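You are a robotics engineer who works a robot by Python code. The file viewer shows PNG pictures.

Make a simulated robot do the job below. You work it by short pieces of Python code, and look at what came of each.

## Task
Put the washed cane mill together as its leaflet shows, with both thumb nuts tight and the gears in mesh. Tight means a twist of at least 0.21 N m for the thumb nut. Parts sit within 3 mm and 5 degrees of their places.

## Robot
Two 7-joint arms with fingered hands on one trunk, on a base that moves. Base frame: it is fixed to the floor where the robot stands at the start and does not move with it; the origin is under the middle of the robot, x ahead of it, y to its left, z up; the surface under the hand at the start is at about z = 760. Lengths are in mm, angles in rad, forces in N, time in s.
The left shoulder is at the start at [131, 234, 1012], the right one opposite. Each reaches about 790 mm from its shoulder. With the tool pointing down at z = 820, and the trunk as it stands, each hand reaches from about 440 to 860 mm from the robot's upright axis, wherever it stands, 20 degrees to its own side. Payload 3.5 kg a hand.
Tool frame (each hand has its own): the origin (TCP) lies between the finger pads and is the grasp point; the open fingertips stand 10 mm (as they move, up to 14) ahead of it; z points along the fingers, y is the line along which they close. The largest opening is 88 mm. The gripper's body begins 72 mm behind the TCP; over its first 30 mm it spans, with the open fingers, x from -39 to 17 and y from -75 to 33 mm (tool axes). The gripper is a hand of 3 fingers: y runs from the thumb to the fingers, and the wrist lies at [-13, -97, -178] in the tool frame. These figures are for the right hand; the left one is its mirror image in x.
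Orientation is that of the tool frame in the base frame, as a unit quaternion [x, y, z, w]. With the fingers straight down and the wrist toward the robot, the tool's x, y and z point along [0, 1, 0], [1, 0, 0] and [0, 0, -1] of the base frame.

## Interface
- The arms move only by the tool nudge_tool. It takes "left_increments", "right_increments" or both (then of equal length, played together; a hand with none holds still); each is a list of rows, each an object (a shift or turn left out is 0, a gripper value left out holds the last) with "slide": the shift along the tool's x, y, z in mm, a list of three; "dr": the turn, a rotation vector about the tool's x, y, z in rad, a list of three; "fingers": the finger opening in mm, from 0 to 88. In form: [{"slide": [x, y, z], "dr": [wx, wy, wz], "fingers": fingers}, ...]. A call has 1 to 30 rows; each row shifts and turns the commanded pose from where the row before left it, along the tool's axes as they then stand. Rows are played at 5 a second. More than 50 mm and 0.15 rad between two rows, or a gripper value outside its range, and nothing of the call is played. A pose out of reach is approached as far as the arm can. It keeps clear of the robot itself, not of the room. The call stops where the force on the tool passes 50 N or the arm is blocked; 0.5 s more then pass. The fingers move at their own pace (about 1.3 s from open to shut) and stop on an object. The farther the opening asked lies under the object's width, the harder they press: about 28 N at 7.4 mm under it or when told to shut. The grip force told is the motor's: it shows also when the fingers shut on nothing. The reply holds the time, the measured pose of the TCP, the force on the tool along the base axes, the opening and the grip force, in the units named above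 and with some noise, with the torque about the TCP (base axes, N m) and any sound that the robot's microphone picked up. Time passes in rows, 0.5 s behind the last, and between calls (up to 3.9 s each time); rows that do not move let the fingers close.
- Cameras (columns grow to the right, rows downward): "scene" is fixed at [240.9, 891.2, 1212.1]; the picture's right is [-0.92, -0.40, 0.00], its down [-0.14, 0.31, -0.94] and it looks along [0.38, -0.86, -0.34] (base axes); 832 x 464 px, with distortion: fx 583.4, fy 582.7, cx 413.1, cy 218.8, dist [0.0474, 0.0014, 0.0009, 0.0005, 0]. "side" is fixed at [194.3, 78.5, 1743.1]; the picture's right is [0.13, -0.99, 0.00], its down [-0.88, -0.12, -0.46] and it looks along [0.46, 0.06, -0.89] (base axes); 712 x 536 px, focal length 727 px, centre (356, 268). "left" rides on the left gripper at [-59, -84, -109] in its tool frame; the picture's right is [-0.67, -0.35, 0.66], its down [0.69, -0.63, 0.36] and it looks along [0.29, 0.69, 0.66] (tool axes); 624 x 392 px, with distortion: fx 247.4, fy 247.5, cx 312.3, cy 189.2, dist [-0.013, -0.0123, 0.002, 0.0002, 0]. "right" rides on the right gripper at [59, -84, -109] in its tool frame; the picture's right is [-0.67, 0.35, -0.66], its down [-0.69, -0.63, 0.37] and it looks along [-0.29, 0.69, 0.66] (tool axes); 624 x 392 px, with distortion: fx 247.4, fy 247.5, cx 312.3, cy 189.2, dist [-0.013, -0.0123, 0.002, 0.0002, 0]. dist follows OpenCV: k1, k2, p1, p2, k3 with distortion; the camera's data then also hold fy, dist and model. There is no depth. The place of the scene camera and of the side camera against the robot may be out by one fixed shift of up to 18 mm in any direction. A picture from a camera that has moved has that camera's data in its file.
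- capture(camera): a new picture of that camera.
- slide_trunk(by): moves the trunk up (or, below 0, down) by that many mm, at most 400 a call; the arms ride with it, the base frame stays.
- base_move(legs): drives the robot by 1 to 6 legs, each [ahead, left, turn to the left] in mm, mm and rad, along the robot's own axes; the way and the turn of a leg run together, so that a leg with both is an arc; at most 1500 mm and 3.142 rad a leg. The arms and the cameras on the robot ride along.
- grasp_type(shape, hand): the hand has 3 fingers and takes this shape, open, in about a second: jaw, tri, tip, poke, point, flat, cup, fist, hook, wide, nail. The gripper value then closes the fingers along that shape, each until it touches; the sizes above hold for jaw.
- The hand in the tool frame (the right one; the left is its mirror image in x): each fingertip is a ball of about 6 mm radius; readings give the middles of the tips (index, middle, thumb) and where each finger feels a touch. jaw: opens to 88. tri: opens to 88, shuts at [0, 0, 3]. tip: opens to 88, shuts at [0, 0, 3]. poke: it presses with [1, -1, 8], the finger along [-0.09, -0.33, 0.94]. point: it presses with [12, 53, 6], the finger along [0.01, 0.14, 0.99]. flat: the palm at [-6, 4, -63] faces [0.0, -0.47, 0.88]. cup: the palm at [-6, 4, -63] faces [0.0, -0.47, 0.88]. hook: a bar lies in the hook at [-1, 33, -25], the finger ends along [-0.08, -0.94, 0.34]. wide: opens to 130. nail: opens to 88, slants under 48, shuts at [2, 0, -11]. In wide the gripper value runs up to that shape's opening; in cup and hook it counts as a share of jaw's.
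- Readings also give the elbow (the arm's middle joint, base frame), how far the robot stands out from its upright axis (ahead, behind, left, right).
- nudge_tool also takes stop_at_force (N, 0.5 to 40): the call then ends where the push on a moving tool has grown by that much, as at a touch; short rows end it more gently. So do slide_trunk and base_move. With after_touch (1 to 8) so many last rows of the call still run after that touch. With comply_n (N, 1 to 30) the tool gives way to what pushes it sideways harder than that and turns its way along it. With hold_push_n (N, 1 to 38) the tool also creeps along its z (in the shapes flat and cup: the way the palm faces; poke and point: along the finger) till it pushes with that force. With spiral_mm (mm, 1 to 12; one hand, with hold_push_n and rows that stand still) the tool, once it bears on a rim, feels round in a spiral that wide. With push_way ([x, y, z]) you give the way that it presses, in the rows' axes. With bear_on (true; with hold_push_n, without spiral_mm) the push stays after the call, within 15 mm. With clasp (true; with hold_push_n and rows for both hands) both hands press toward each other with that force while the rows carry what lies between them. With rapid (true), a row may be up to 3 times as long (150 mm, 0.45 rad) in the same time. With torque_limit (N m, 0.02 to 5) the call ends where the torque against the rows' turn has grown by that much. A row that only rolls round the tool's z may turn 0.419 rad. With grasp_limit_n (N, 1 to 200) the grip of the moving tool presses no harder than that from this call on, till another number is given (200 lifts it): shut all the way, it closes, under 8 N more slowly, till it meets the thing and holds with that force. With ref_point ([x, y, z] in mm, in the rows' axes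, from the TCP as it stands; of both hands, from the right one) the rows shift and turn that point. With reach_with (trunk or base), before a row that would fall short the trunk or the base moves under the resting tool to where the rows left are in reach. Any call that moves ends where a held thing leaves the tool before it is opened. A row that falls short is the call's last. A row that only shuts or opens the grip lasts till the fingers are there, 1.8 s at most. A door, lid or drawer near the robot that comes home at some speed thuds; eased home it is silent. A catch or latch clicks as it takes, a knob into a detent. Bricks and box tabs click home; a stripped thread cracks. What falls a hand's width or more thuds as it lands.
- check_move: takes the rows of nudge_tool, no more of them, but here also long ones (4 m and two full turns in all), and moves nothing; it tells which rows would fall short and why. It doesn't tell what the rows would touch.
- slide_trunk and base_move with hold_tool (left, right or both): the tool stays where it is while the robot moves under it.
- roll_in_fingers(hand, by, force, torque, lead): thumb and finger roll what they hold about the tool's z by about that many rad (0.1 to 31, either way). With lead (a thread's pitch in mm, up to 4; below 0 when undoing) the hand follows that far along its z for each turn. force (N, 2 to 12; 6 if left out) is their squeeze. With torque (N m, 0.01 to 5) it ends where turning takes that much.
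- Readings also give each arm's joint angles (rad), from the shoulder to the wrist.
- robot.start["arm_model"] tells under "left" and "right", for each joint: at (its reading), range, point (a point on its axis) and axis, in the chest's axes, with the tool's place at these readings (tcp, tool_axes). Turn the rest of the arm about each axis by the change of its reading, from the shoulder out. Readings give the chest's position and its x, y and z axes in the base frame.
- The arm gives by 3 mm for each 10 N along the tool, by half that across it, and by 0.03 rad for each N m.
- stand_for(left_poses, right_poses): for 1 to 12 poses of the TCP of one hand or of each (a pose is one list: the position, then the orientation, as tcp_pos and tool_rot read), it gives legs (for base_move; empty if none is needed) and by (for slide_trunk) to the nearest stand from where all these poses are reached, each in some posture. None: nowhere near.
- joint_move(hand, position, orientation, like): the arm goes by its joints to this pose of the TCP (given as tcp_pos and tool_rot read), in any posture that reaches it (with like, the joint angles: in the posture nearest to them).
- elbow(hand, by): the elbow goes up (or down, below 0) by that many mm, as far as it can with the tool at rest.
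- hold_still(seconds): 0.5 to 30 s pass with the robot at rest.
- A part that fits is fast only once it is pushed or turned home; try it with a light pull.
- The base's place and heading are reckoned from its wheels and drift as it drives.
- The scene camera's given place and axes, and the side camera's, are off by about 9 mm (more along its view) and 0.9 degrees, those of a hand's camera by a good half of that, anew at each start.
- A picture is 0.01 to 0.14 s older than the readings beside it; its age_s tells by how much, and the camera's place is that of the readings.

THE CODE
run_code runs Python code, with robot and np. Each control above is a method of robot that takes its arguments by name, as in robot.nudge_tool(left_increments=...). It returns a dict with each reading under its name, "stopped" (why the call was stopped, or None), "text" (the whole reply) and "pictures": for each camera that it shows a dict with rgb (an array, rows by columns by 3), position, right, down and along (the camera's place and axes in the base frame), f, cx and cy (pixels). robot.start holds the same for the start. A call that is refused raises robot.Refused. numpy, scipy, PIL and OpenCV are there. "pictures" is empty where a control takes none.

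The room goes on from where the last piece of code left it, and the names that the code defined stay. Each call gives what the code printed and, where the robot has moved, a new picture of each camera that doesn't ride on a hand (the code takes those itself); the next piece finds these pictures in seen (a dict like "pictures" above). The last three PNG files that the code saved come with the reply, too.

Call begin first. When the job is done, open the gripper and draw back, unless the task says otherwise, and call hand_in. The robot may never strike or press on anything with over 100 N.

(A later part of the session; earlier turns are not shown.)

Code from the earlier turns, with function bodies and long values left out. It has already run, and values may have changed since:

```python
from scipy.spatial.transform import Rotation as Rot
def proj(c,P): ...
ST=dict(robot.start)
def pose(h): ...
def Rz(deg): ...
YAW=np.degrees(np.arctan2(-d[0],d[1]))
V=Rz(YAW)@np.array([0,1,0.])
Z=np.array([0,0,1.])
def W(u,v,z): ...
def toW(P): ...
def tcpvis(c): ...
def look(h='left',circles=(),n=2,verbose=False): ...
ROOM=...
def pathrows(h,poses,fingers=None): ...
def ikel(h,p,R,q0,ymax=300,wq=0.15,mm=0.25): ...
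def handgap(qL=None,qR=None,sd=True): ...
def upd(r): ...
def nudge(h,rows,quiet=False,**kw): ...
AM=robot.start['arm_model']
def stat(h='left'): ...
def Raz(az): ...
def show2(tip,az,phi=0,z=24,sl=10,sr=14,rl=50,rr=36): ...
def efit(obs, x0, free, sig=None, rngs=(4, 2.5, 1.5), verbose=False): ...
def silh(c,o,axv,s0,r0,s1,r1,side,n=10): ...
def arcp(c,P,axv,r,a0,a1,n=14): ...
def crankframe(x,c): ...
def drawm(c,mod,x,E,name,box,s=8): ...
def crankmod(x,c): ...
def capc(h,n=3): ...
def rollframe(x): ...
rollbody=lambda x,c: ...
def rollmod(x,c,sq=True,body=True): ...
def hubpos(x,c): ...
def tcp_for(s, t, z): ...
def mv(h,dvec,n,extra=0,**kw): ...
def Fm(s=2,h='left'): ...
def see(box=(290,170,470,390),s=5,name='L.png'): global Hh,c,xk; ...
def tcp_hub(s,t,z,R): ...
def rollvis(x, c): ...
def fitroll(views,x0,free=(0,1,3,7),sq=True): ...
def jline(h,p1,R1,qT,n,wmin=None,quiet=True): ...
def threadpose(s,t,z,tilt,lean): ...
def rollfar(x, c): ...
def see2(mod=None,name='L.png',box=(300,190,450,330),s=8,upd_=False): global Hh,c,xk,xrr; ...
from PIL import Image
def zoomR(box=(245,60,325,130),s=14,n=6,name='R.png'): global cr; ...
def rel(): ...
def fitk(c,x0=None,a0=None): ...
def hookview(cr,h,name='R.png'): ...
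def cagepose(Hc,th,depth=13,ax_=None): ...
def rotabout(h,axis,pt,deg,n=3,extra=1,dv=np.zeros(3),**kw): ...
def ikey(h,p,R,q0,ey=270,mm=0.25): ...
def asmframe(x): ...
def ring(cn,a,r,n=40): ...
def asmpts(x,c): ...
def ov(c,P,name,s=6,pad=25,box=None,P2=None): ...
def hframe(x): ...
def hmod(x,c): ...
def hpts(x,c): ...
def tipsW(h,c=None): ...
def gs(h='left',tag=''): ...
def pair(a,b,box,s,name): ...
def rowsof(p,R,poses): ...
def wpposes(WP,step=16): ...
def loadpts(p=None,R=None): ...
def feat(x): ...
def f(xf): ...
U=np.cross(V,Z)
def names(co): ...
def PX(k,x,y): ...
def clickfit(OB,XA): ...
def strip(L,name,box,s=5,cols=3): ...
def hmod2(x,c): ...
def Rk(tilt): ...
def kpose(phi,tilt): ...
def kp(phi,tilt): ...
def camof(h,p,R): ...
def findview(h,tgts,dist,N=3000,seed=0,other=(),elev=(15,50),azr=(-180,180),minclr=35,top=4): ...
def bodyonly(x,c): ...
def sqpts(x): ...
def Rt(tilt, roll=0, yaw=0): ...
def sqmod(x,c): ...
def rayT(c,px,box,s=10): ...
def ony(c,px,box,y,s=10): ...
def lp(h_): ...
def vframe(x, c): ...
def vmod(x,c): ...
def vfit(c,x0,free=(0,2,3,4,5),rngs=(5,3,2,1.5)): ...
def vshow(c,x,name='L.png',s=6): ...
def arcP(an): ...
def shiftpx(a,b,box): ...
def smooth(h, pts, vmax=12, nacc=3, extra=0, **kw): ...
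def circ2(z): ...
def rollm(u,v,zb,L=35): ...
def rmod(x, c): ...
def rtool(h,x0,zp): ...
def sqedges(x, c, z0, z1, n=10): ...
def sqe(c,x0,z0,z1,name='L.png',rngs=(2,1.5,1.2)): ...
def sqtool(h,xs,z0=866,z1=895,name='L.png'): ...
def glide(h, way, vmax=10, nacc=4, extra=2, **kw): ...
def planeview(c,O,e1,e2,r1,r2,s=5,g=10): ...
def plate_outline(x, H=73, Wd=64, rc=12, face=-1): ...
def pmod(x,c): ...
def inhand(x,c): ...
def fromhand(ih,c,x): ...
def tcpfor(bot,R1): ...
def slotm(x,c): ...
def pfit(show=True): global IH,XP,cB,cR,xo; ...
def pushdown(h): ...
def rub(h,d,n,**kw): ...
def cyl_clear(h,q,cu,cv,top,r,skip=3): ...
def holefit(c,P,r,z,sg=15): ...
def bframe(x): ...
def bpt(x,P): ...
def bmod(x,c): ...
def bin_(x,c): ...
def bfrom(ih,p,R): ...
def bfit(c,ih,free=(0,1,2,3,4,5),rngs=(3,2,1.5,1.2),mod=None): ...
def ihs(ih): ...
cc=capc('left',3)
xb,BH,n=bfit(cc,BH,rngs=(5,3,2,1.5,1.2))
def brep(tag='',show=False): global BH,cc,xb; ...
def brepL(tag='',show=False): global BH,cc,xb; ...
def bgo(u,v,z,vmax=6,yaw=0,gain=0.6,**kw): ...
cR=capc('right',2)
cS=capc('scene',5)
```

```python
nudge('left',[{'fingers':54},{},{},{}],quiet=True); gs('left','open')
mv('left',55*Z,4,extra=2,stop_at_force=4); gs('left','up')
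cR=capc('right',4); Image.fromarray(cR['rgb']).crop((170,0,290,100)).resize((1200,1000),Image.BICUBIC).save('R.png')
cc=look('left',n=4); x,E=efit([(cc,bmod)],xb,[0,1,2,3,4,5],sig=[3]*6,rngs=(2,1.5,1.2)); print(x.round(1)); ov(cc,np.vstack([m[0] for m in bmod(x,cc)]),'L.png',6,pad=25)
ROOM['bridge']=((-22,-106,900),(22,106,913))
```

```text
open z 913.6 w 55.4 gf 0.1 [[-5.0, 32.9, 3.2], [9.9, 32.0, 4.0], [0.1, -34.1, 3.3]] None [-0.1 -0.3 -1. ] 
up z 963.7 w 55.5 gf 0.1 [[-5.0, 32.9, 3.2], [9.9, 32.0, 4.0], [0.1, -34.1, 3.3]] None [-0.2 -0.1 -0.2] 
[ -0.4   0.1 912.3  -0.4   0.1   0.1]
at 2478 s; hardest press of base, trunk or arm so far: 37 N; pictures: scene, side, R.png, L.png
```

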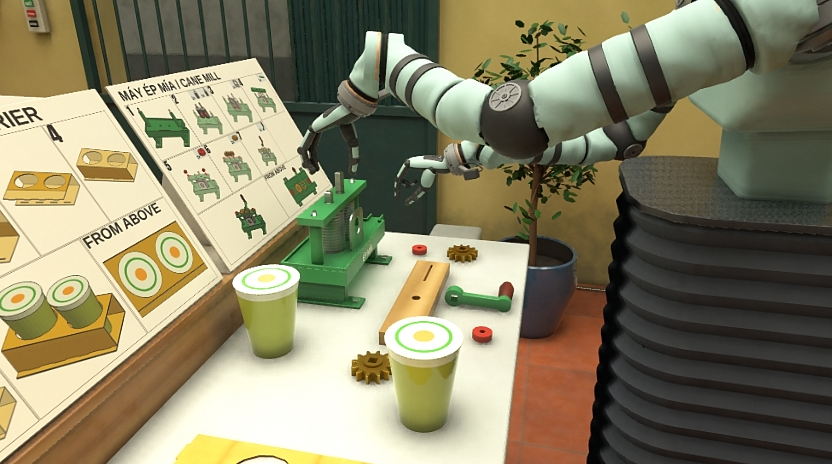

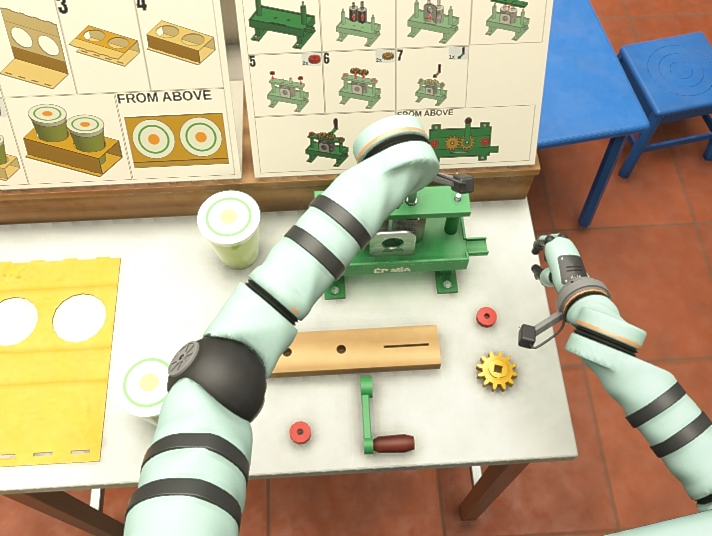

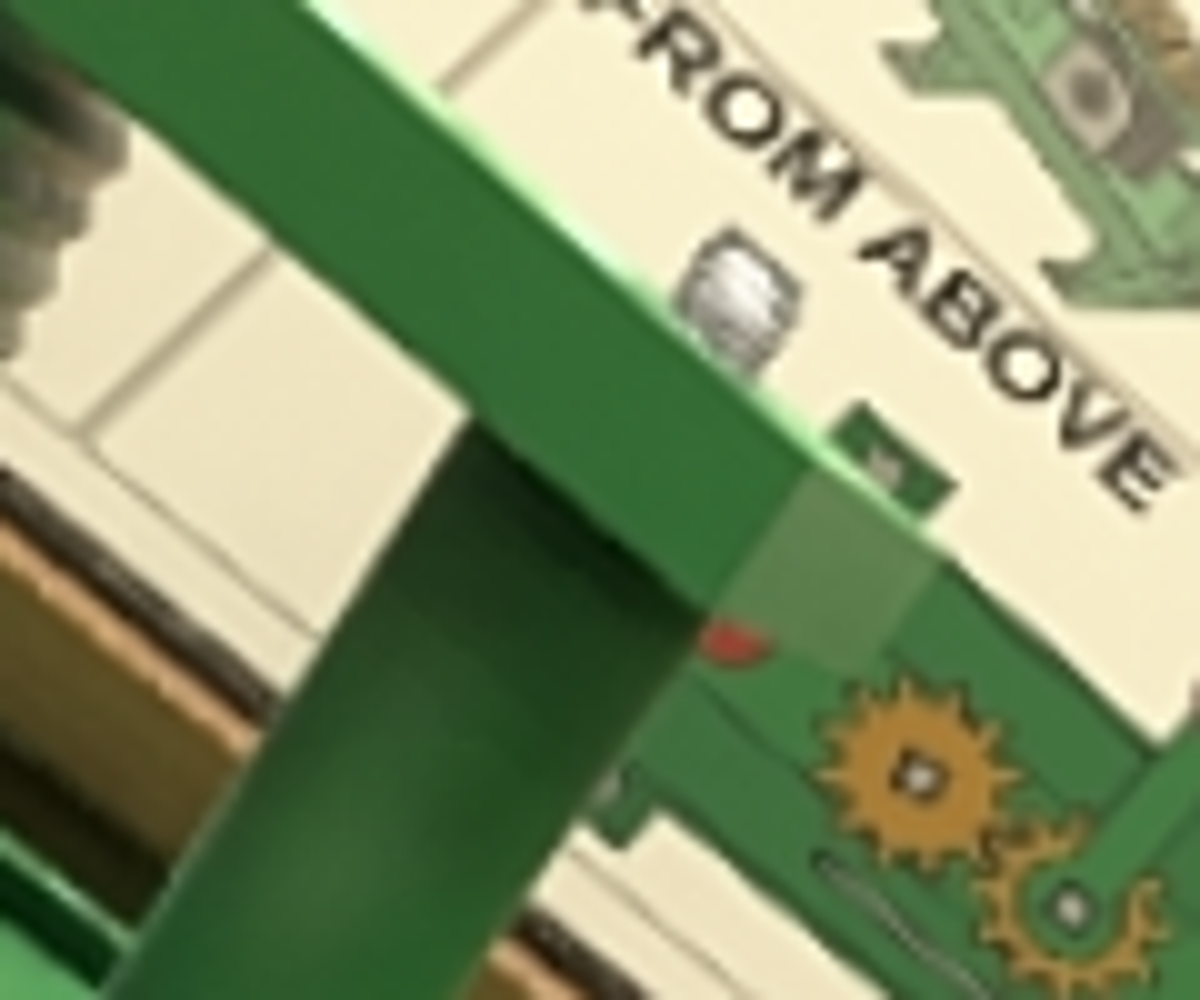

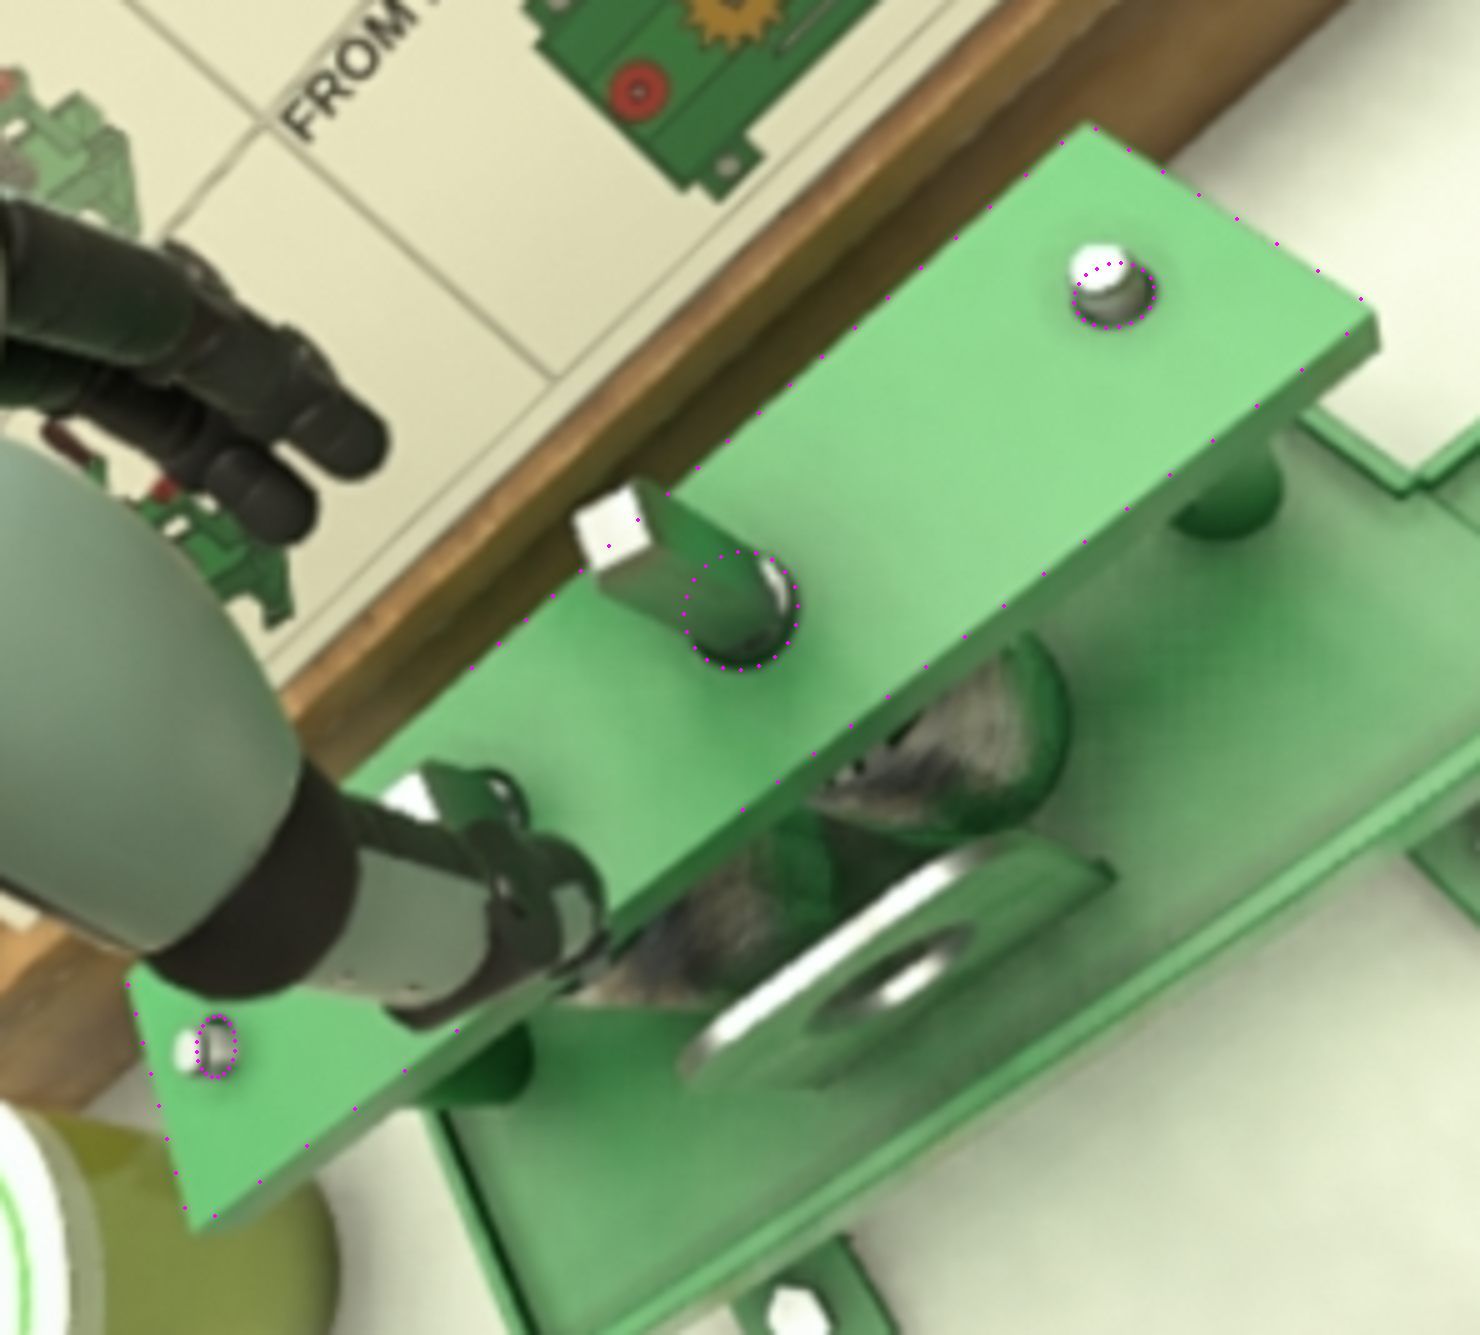

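```python
p,R=pose('left'); glide('left',[(W(-70,40,975),R),(W(-120,110,950),R)],vmax=18); stat('left')
upd(robot.grasp_type(shape='tri',hand='right')); nudge('right',[{'fingers':38},{},{}],quiet=True); gs('right')
RN=Rt(1,0,0); pR,RR=pose('right')
way=[(W(-100,-170,850),RR),(W(-118,-140,815),RN)]
print(robot.check_move(right_increments=pathrows('right',way+[(W(-118,-140,770),RN)]))['text'][:100])
glide('right',way,vmax=8); stat('right'); gs('right')
c=look('right',n=4,verbose=True); print(toW(c['tv'][0]),toW(pose('right')[0]))
ov(c,np.vstack([ring(W(-118,-140,772),Z,14,36)]),'R.png',12,pad=30,P2=tipsW('right',c))
Image.fromarray(planeview(c,W(-118,-140,772),-V,-U,(-25,25),(-25,25),18,5)).save('A.png')
```

```text
left B [512.9 142.2 949.1] q [ 0.65  0.5  -0.52  1.88  0.97 -1.93  1.4 ] elb [ 232.  350. 1019.] clr (np.float64(63.91641739301333), 'bridge') w 55.4 
 z 852.2 w 37.5 gf 0.1 [[7.4, 24.1, 2.5], [-6.1, 25.5, 3.6], [0.2, -24.8, 2.1]] None [ 0.1 -0.   0.1] 
every row is in reach
right fingertips at the last pose, as now bent (base frame): [[793.0, -103.0, 
right B [ 514.9 -109.3  814.7] q [ 0.44  0.22 -0.49  1.58  0.41 -1.46  1.07] elb [ 174. -279.  961.] clr (np.float64(14.121657430623955), 'spout') w 37.6 
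 z 814.7 w 37.6 gf 0.1 [[7.4, 24.1, 2.5], [-6.1, 25.5, 3.6], [0.2, -24.8, 2.1]] None [ 0.  -0.  -0.1] 
loc 918 n 3 med 0.30 dpos [-0.25  0.44  0.06] drot [ 0.07 -0.03 -0.04]
[-118.95 -140.47  814.75] [-119.15 -141.39  814.7 ]
at 2489 s; hardest press of base, trunk or arm so far: 37 N; pictures: scene, side, R.png, A.png
```

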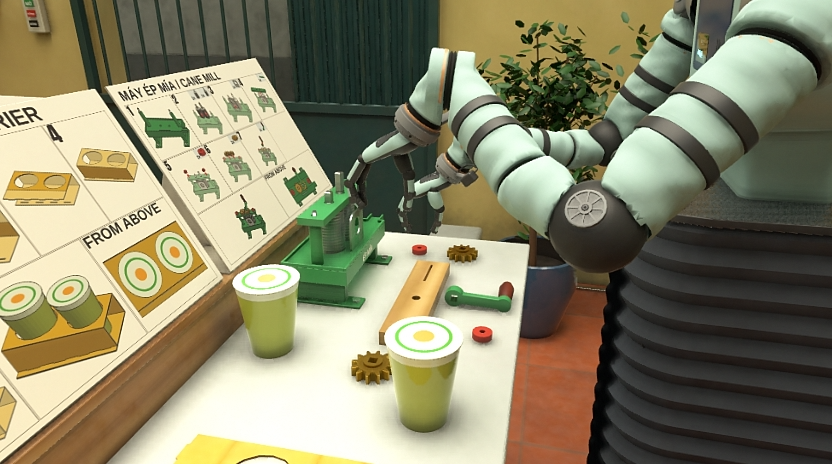

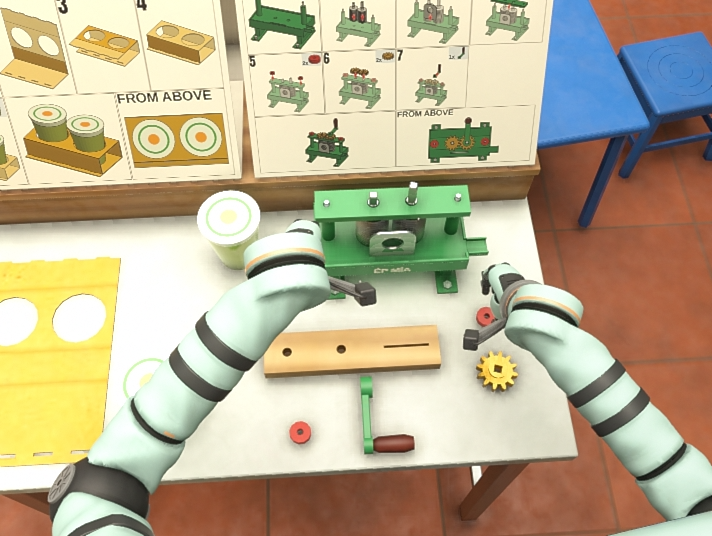

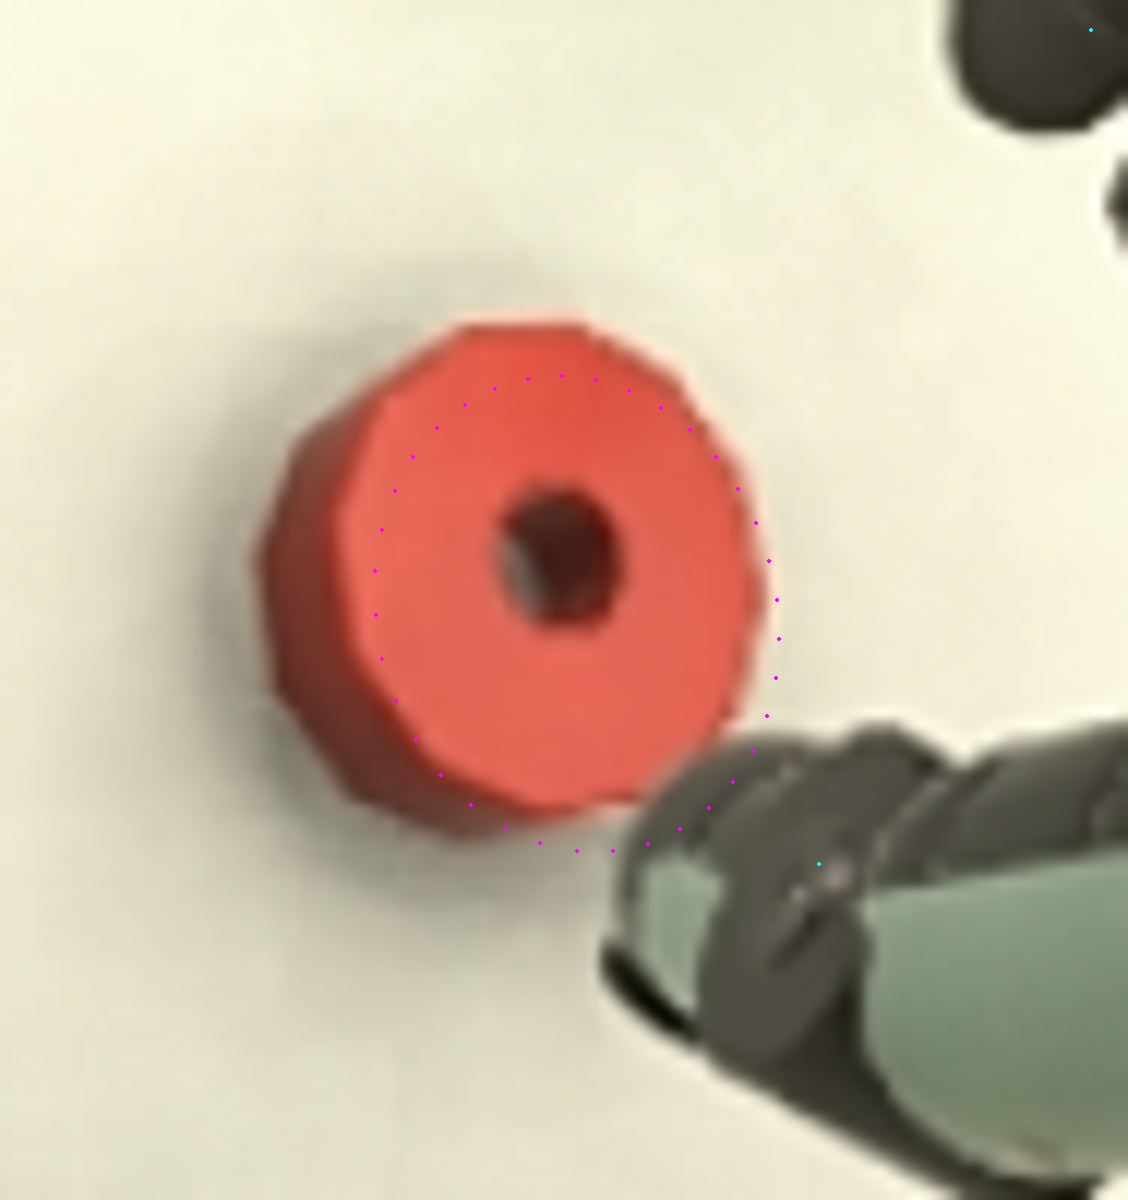

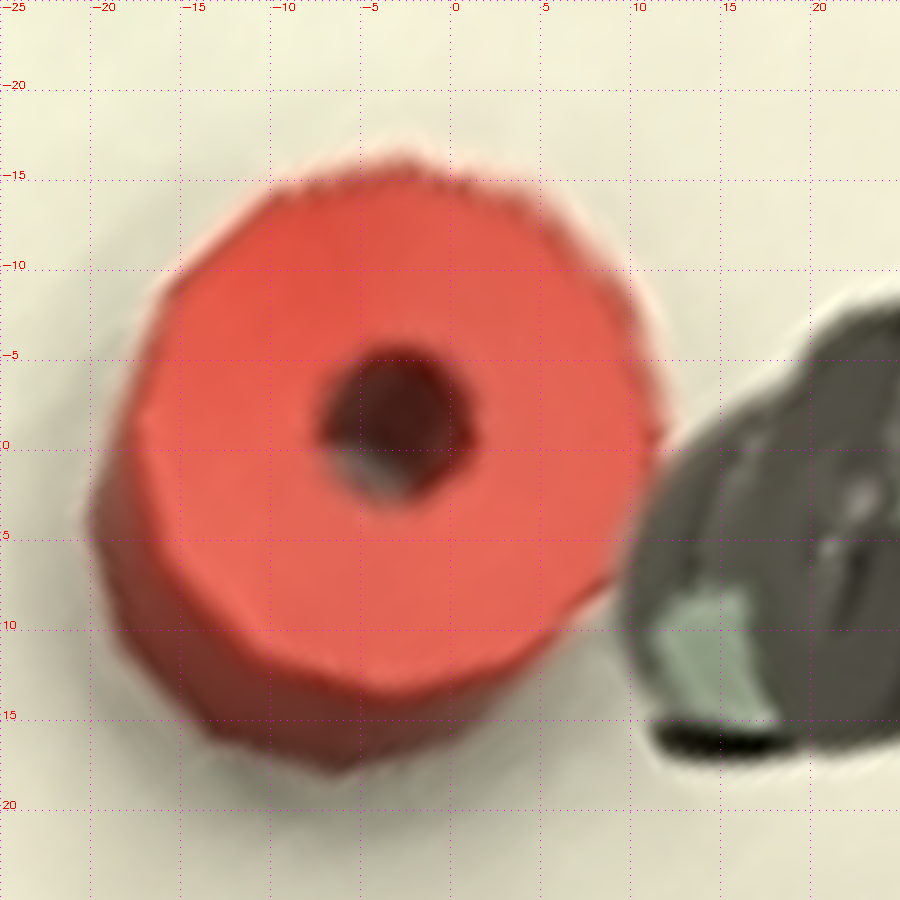

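```python
def nframe(x): return bframe(x)
def nmod(x,c,flats=None):
    # x: top centre u,v,z, yaw of a vertex, pitch, roll
    im=c['rgb'].astype(float); out=[]; t=np.linspace(0,2*np.pi,20,endpoint=False)
    out.append((bpt(x,np.c_[4.4*np.cos(t),4.4*np.sin(t),0*t]),im,15))
    tp=tipsW(c['cam'],c); uvt=proj(c,tp[2])[0]
    for k in range(12):
        a,b=np.radians([30*k,30*k+30]); P=bpt(x,np.linspace(14.7*np.array([np.cos(a),np.sin(a),0]),14.7*np.array([np.cos(b),np.sin(b),0]),6)[1:-1])
        out.append((P,im,15))
    return out
def nfit(c,x0,free=(0,1,3),rngs=(4,2.5,1.5,1.2),sig=(3,3,2,10,3,3)):
    x,E=efit([(c,nmod)],x0,list(free),sig=list(sig),rngs=rngs); return x,len(E[0])
cc=capc('right',3); xn,n=nfit(cc,[-117,-137,772,-1,0,0],free=(0,1,2,3)); print(xn.round(1),n)
xn,n=nfit(cc,[-117,-137,772,-1,0,0]); print(xn.round(1),n)
RN=Rt(0,0,xn[3]+15); d=pose('right')[0]-tcpvis(cc)[0]; d[2]=0
glide('right',[(W(xn[0],xn[1],784)+d,RN)],vmax=6); gs('right')
for k in range(2):
    cc=capc('right',3); xn,n=nfit(cc,xn); p,R=tcpvis(cc); t=R.T@(W(xn[0],xn[1],p[2]-3)-p); print(xn.round(1),n,'in tool',t.round(1))
    nudge('right',[{'slide':[float(t[0]-0.4),float(t[1]+0.5),2.5]},{'slide':[0,0,2.5]},{},{}],quiet=True)
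for k in range(6):
    gs('right',str(k))
    if ST['stopped'] or ST['right_mean force'][2]>0.9: break
    mv('right',-1.3*Z,2,extra=2)
cc=capc('right',3); xn,n=nfit(cc,xn); p,R=tcpvis(cc); print(xn.round(1),n,'in tool',(R.T@(W(*xn[:3])-p)).round(1))
ov(cc,np.vstack([m[0] for m in nmod(xn,cc)]),'R.png',11,pad=30,P2=tipsW('right',cc))
```

```text
[-117.6 -137.1  773.6    0.3    0.     0. ] 67
[-116.6 -137.7  772.     0.3    0.     0. ] 67
 z 783.5 w 37.6 gf 0.1 [[7.4, 24.1, 2.5], [-6.1, 25.5, 3.6], [0.2, -24.8, 2.1]] None [ 0.3 -0.3 -0.1] 
[-116.4 -138.1  772.     0.3    0.     0. ] 64 in tool [0.1 0.1 3. ]
[-118.5 -137.7  772.    -0.6    0.     0. ] 66 in tool [ 0.8 -1.   3. ]
0 z 772.0 w 37.6 gf 0.1 [[7.4, 24.1, 2.5], [-6.1, 25.5, 3.6], [0.2, -24.8, 2.1]] None [ 0.4 -0.1 -0.3] 
1 z 771.1 w 37.6 gf 0.0 [[7.4, 24.1, 2.5], [-6.1, 25.5, 3.6], [0.2, -24.8, 2.1]] None [-0.3 -0.4 -0.2] 
2 z 770.0 w 37.6 gf 0.1 [[7.4, 24.1, 2.5], [-6.1, 25.5, 3.6], [0.2, -24.8, 2.1]] None [-0.1  0.2  0.3] 
3 z 770.2 w 38.4 gf 0.1 [[7.4, 24.1, 2.5], [-6.8, 24.6, 3.5], [0.2, -24.8, 2.1]] None [-0.1 -0.2  0.6] 
4 z 770.0 w 38.6 gf 0.0 [[7.4, 24.1, 2.5], [-6.8, 24.6, 3.5], [0.2, -24.8, 2.1]] [None, None, [2.7, -29.4, 10.1]] [ 0.4 -0.1  3.7] 
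[-115.5 -137.5  772.    -1.     0.     0. ] 63 in tool [-0.5 -0.1 -0.6]
at 2497 s; hardest press of base, trunk or arm so far: 37 N; pictures: scene, side, R.png
```

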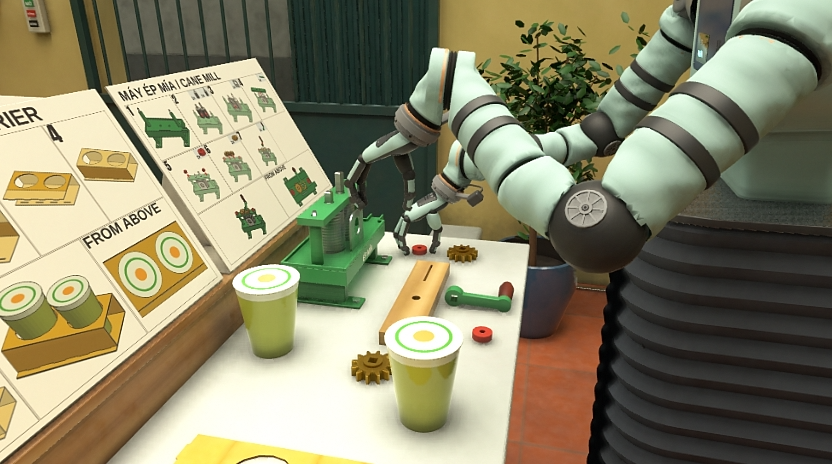

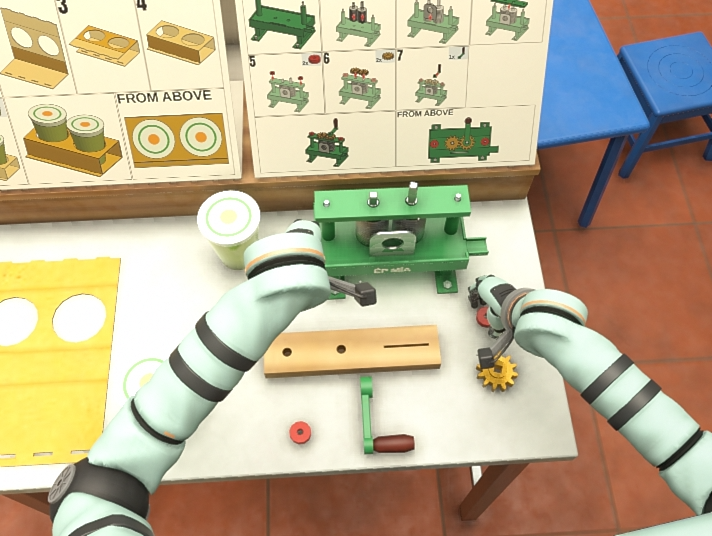

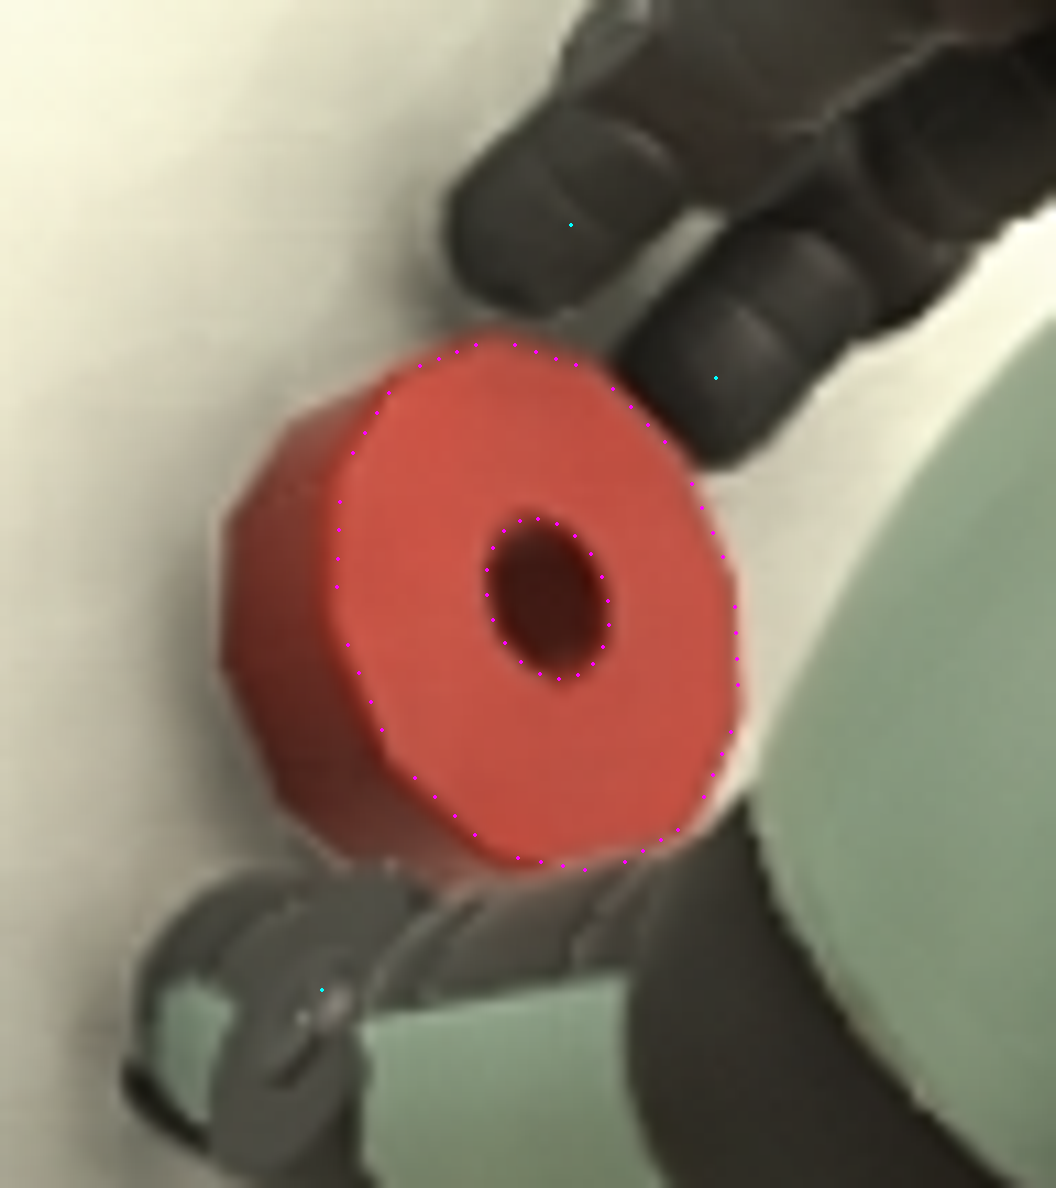

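```python
def nmod(x,c):
    im=c['rgb'].astype(float); out=[]; t=np.linspace(0,2*np.pi,20,endpoint=False)
    out.append((bpt(x,np.c_[4.5*np.cos(t),4.5*np.sin(t),0*t]),im,15))
    for k in range(12):
        a,b=np.radians([30*k,30*k+30]); P=bpt(x,np.linspace(15*np.array([np.cos(a),np.sin(a),0]),15*np.array([np.cos(b),np.sin(b),0]),6)[1:-1])
        out.append((P,im,15))
    return out
xn,n=nfit(cc,xn,free=(0,1,2,3)); p,R=tcpvis(cc); print(xn.round(1),n,'in tool',(R.T@(W(*xn[:3])-p)).round(1))
mv('right',1.6*Z,2,extra=2); gs('right')
nudge('right',[{'fingers':0},{},{},{},{}],quiet=True,grasp_limit_n=9); gs('right','9')
cc=capc('right',3); xn,n=nfit(cc,xn,free=(0,1,2,3)); NH=bin_(xn,cc); print(xn.round(1),n,ihs(NH))
mv('right',20*Z,5,extra=2); gs('right','lift')
def nrep(h,tag='',show=True,loc=False,free=(0,1,2,3,4,5)):
    global xn,NH,cc
    cc=look(h,n=3) if loc else capc(h,3); xn,n=nfit(cc,bfrom(NH,*tcpvis(cc)),free=free,rngs=(2.5,1.5,1.2),sig=(2,2,1,10,4,4)); NH=bin_(xn,cc); print(tag,'t %.0f'%ST['time_s'],xn.round(1),n,'in hand',ihs(NH),'F',ST.get(h+'_mean force'))
    if show: ov(cc,np.vstack([m[0] for m in nmod(xn,cc)]),h[0].upper()+'.png',10,pad=30)
nrep('right')
cS=capc('scene',8); P=W(*xn[:3]); Image.fromarray(planeview(cS,P,U,-Z,(-40,40),(-30,30),12,10)).save('S.png')
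```

```text
[-115.2 -137.6  771.7    0.1    0.     0. ] 66 in tool [-0.6  0.2 -0.3]
 z 770.0 w 39.6 gf 0.1 [[7.4, 24.1, 2.5], [-6.8, 24.6, 3.5], [-0.2, -26.9, 2.4]] [[11.2, 27.3, 9.7], None, None] [0.4 0.5 1.3] 
9 z 770.6 w 21.8 gf 8.6 [[7.2, 16.0, 4.3], [-7.1, 15.2, 3.0], [-0.1, -18.8, 2.3]] [[7.1, 12.4, 4.8], [-4.5, 12.5, 2.7], [0.6, -15.4, 1.8]] [ 0.2 -0.1  0.9] 
[-116.4 -137.9  771.6    3.2    0.     0. ] 58 [  0.5  -1.2  -0.5 -11.9   0.3   0.3]
lift z 791.3 w 23.5 gf 9.6 [[7.0, 15.7, 3.1], [-7.1, 15.2, 3.0], [-0.1, -18.8, 2.3]] [[6.4, 11.8, 2.4], [-5.5, 13.2, 2.9], [0.5, -15.3, 2.2]] [ 0.3 -0.3 -0.2] 
 t 2502 [-116.9 -138.3  790.     1.2   -1.1    1.3] 52 in hand [ -0.4  -0.1   0.7 -14.1  -0.9   1.5] F [0.27, -0.27, -0.17]
at 2502 s; hardest press of base, trunk or arm so far: 37 N; pictures: scene, side, R.png, S.png
```

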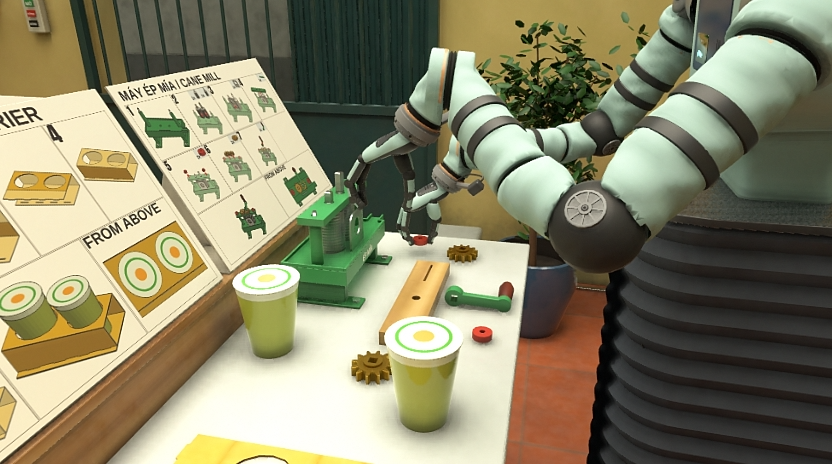

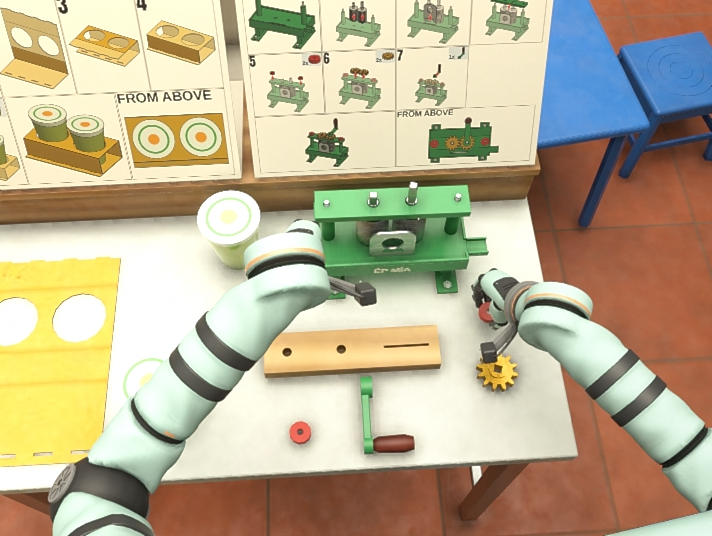

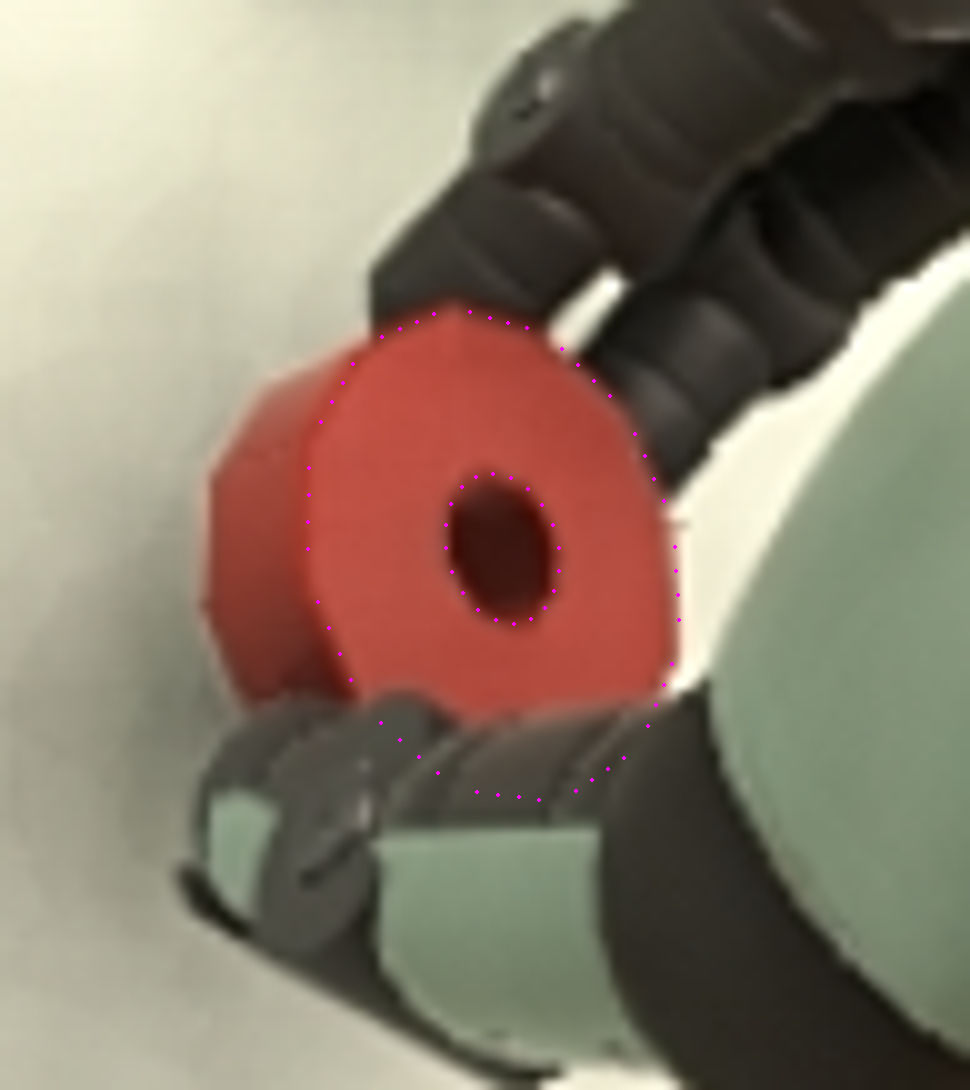

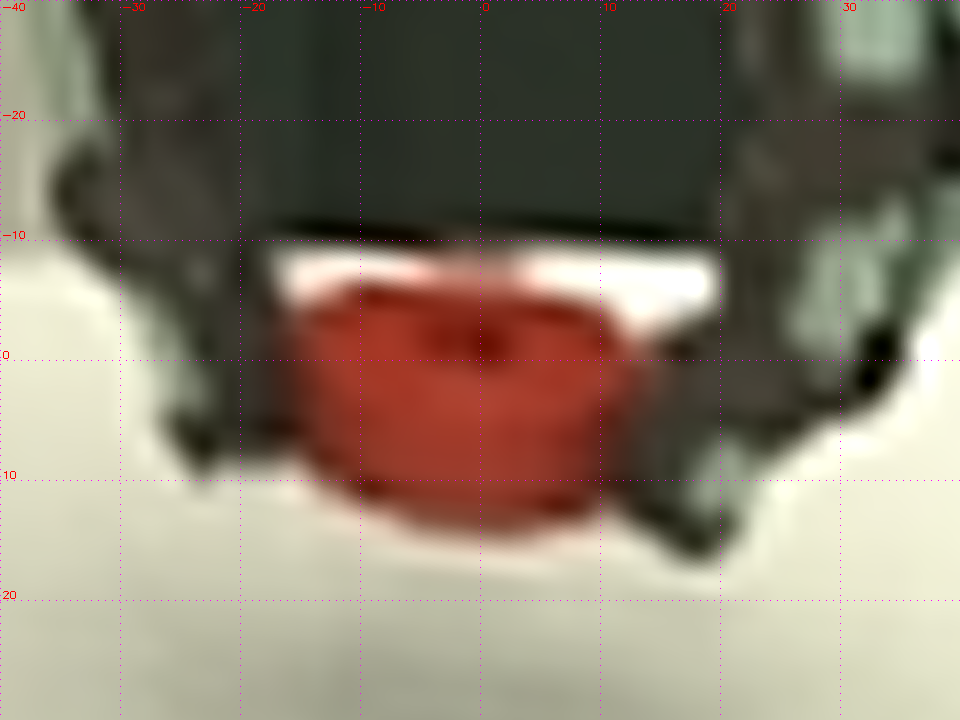

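```python
q=np.array(ST['right_joint angles'])
for yaw in (15,40,60,75,0,-25,-45,-60):
    q_,e,el=ikel('right',W(0,-90,925),Rt(0,0,yaw),q,ymax=450); lo,hi=np.array(AM['right']['range']).T
    print(yaw,e,q_.round(2),el,'margin %.2f'%np.minimum(q_-lo,hi-q_).min(),'gap',round(handgap(None,q_,sd=False)))
RN=Rt(0,0,15)
glide('right',[(W(-112,-138,900),RN),(W(-70,-120,940),RN),(W(-8,-125,940),RN)],vmax=14); gs('right')
nrep('right',loc=True)
def studm(x,c): return [(ring(W(x[0],x[1],x[2]),Z,3.4,20),c['rgb'].astype(float),15)]
XB=np.array([-0.2,0,912.3,0,0,0.])
def bmodR(x,c):
    im=c['rgb'].astype(float); L=lambda a,b,n: bpt(x,np.linspace(a,b,n)); t=np.linspace(0,2*np.pi,20,endpoint=False)
    return [(L((22,-102,0),(22,60,0),30),im,12),(L((-22,-102,0),(-22,60,0),30),im,12),(L((-20,-106,0),(20,-106,0),10),im,12),(L((-22,-102,-12),(-22,-55,-12),10),im,12),(ring(W(x[0],x[1]-90,x[2]+8),Z,3.4,16),im,15)]
ov(cc,np.vstack([m[0] for m in bmodR(XB,cc)]),'A.png',6,pad=20,P2=np.vstack([m[0] for m in nmod(xn,cc)]))
```

```text
15 0.0 [ 0.95  0.16 -0.39  1.09  0.73 -1.42  0.7 ] [ 295. -231. 1057.] margin 0.56 gap 113
40 0.0 [ 1.02  0.27 -0.48  0.97  1.15 -1.29  0.14] [ 310. -253. 1081.] margin 0.67 gap 143
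60 0.0 [ 1.13  0.25 -0.45  0.72  1.45 -1.33 -0.37] [ 325. -240. 1108.] margin 0.65 gap 153
75 0.7 [ 1.37  0.18 -0.7   0.2   1.94 -1.35 -0.9 ] [ 343. -194. 1169.] margin 0.17 gap 145
0 0.0 [ 0.94  0.05 -0.29  1.08  0.49 -1.53  0.96] [ 287. -201. 1050.] margin 0.45 gap 98
-25 0.0 [ 1.03 -0.01 -0.35  0.94  0.37 -1.71  1.52] [ 297. -176. 1070.] margin 0.40 gap 77
-45 0.0 [ 1.17 -0.11 -0.22  0.66  0.23 -1.8   1.88] [ 305. -137. 1105.] margin 0.29 gap 66
-60 3.6 [ 1.42 -0.2   0.28  0.19 -0.25 -1.67  2.09] [ 317. -105. 1170.] margin 0.16 gap 65
 z 939.4 w 21.6 gf 6.5 [[7.4, 16.3, 4.5], [-7.1, 15.2, 3.0], [-0.1, -18.8, 2.3]] [[6.7, 12.9, 4.3], [-5.2, 13.5, 2.6], [1.3, -14.3, 2.1]] [ 0.1 -0.1 -0.5] 
 t 2507 [  -8.  -122.1  938.9    0.9   -0.2   -1.1] 54 in hand [  0.4   0.    0.7 -14.3  -0.3  -1. ] F [0.13, -0.12, -0.52]
at 2507 s; hardest press of base, trunk or arm so far: 37 N; pictures: scene, side, R.png, A.png
```

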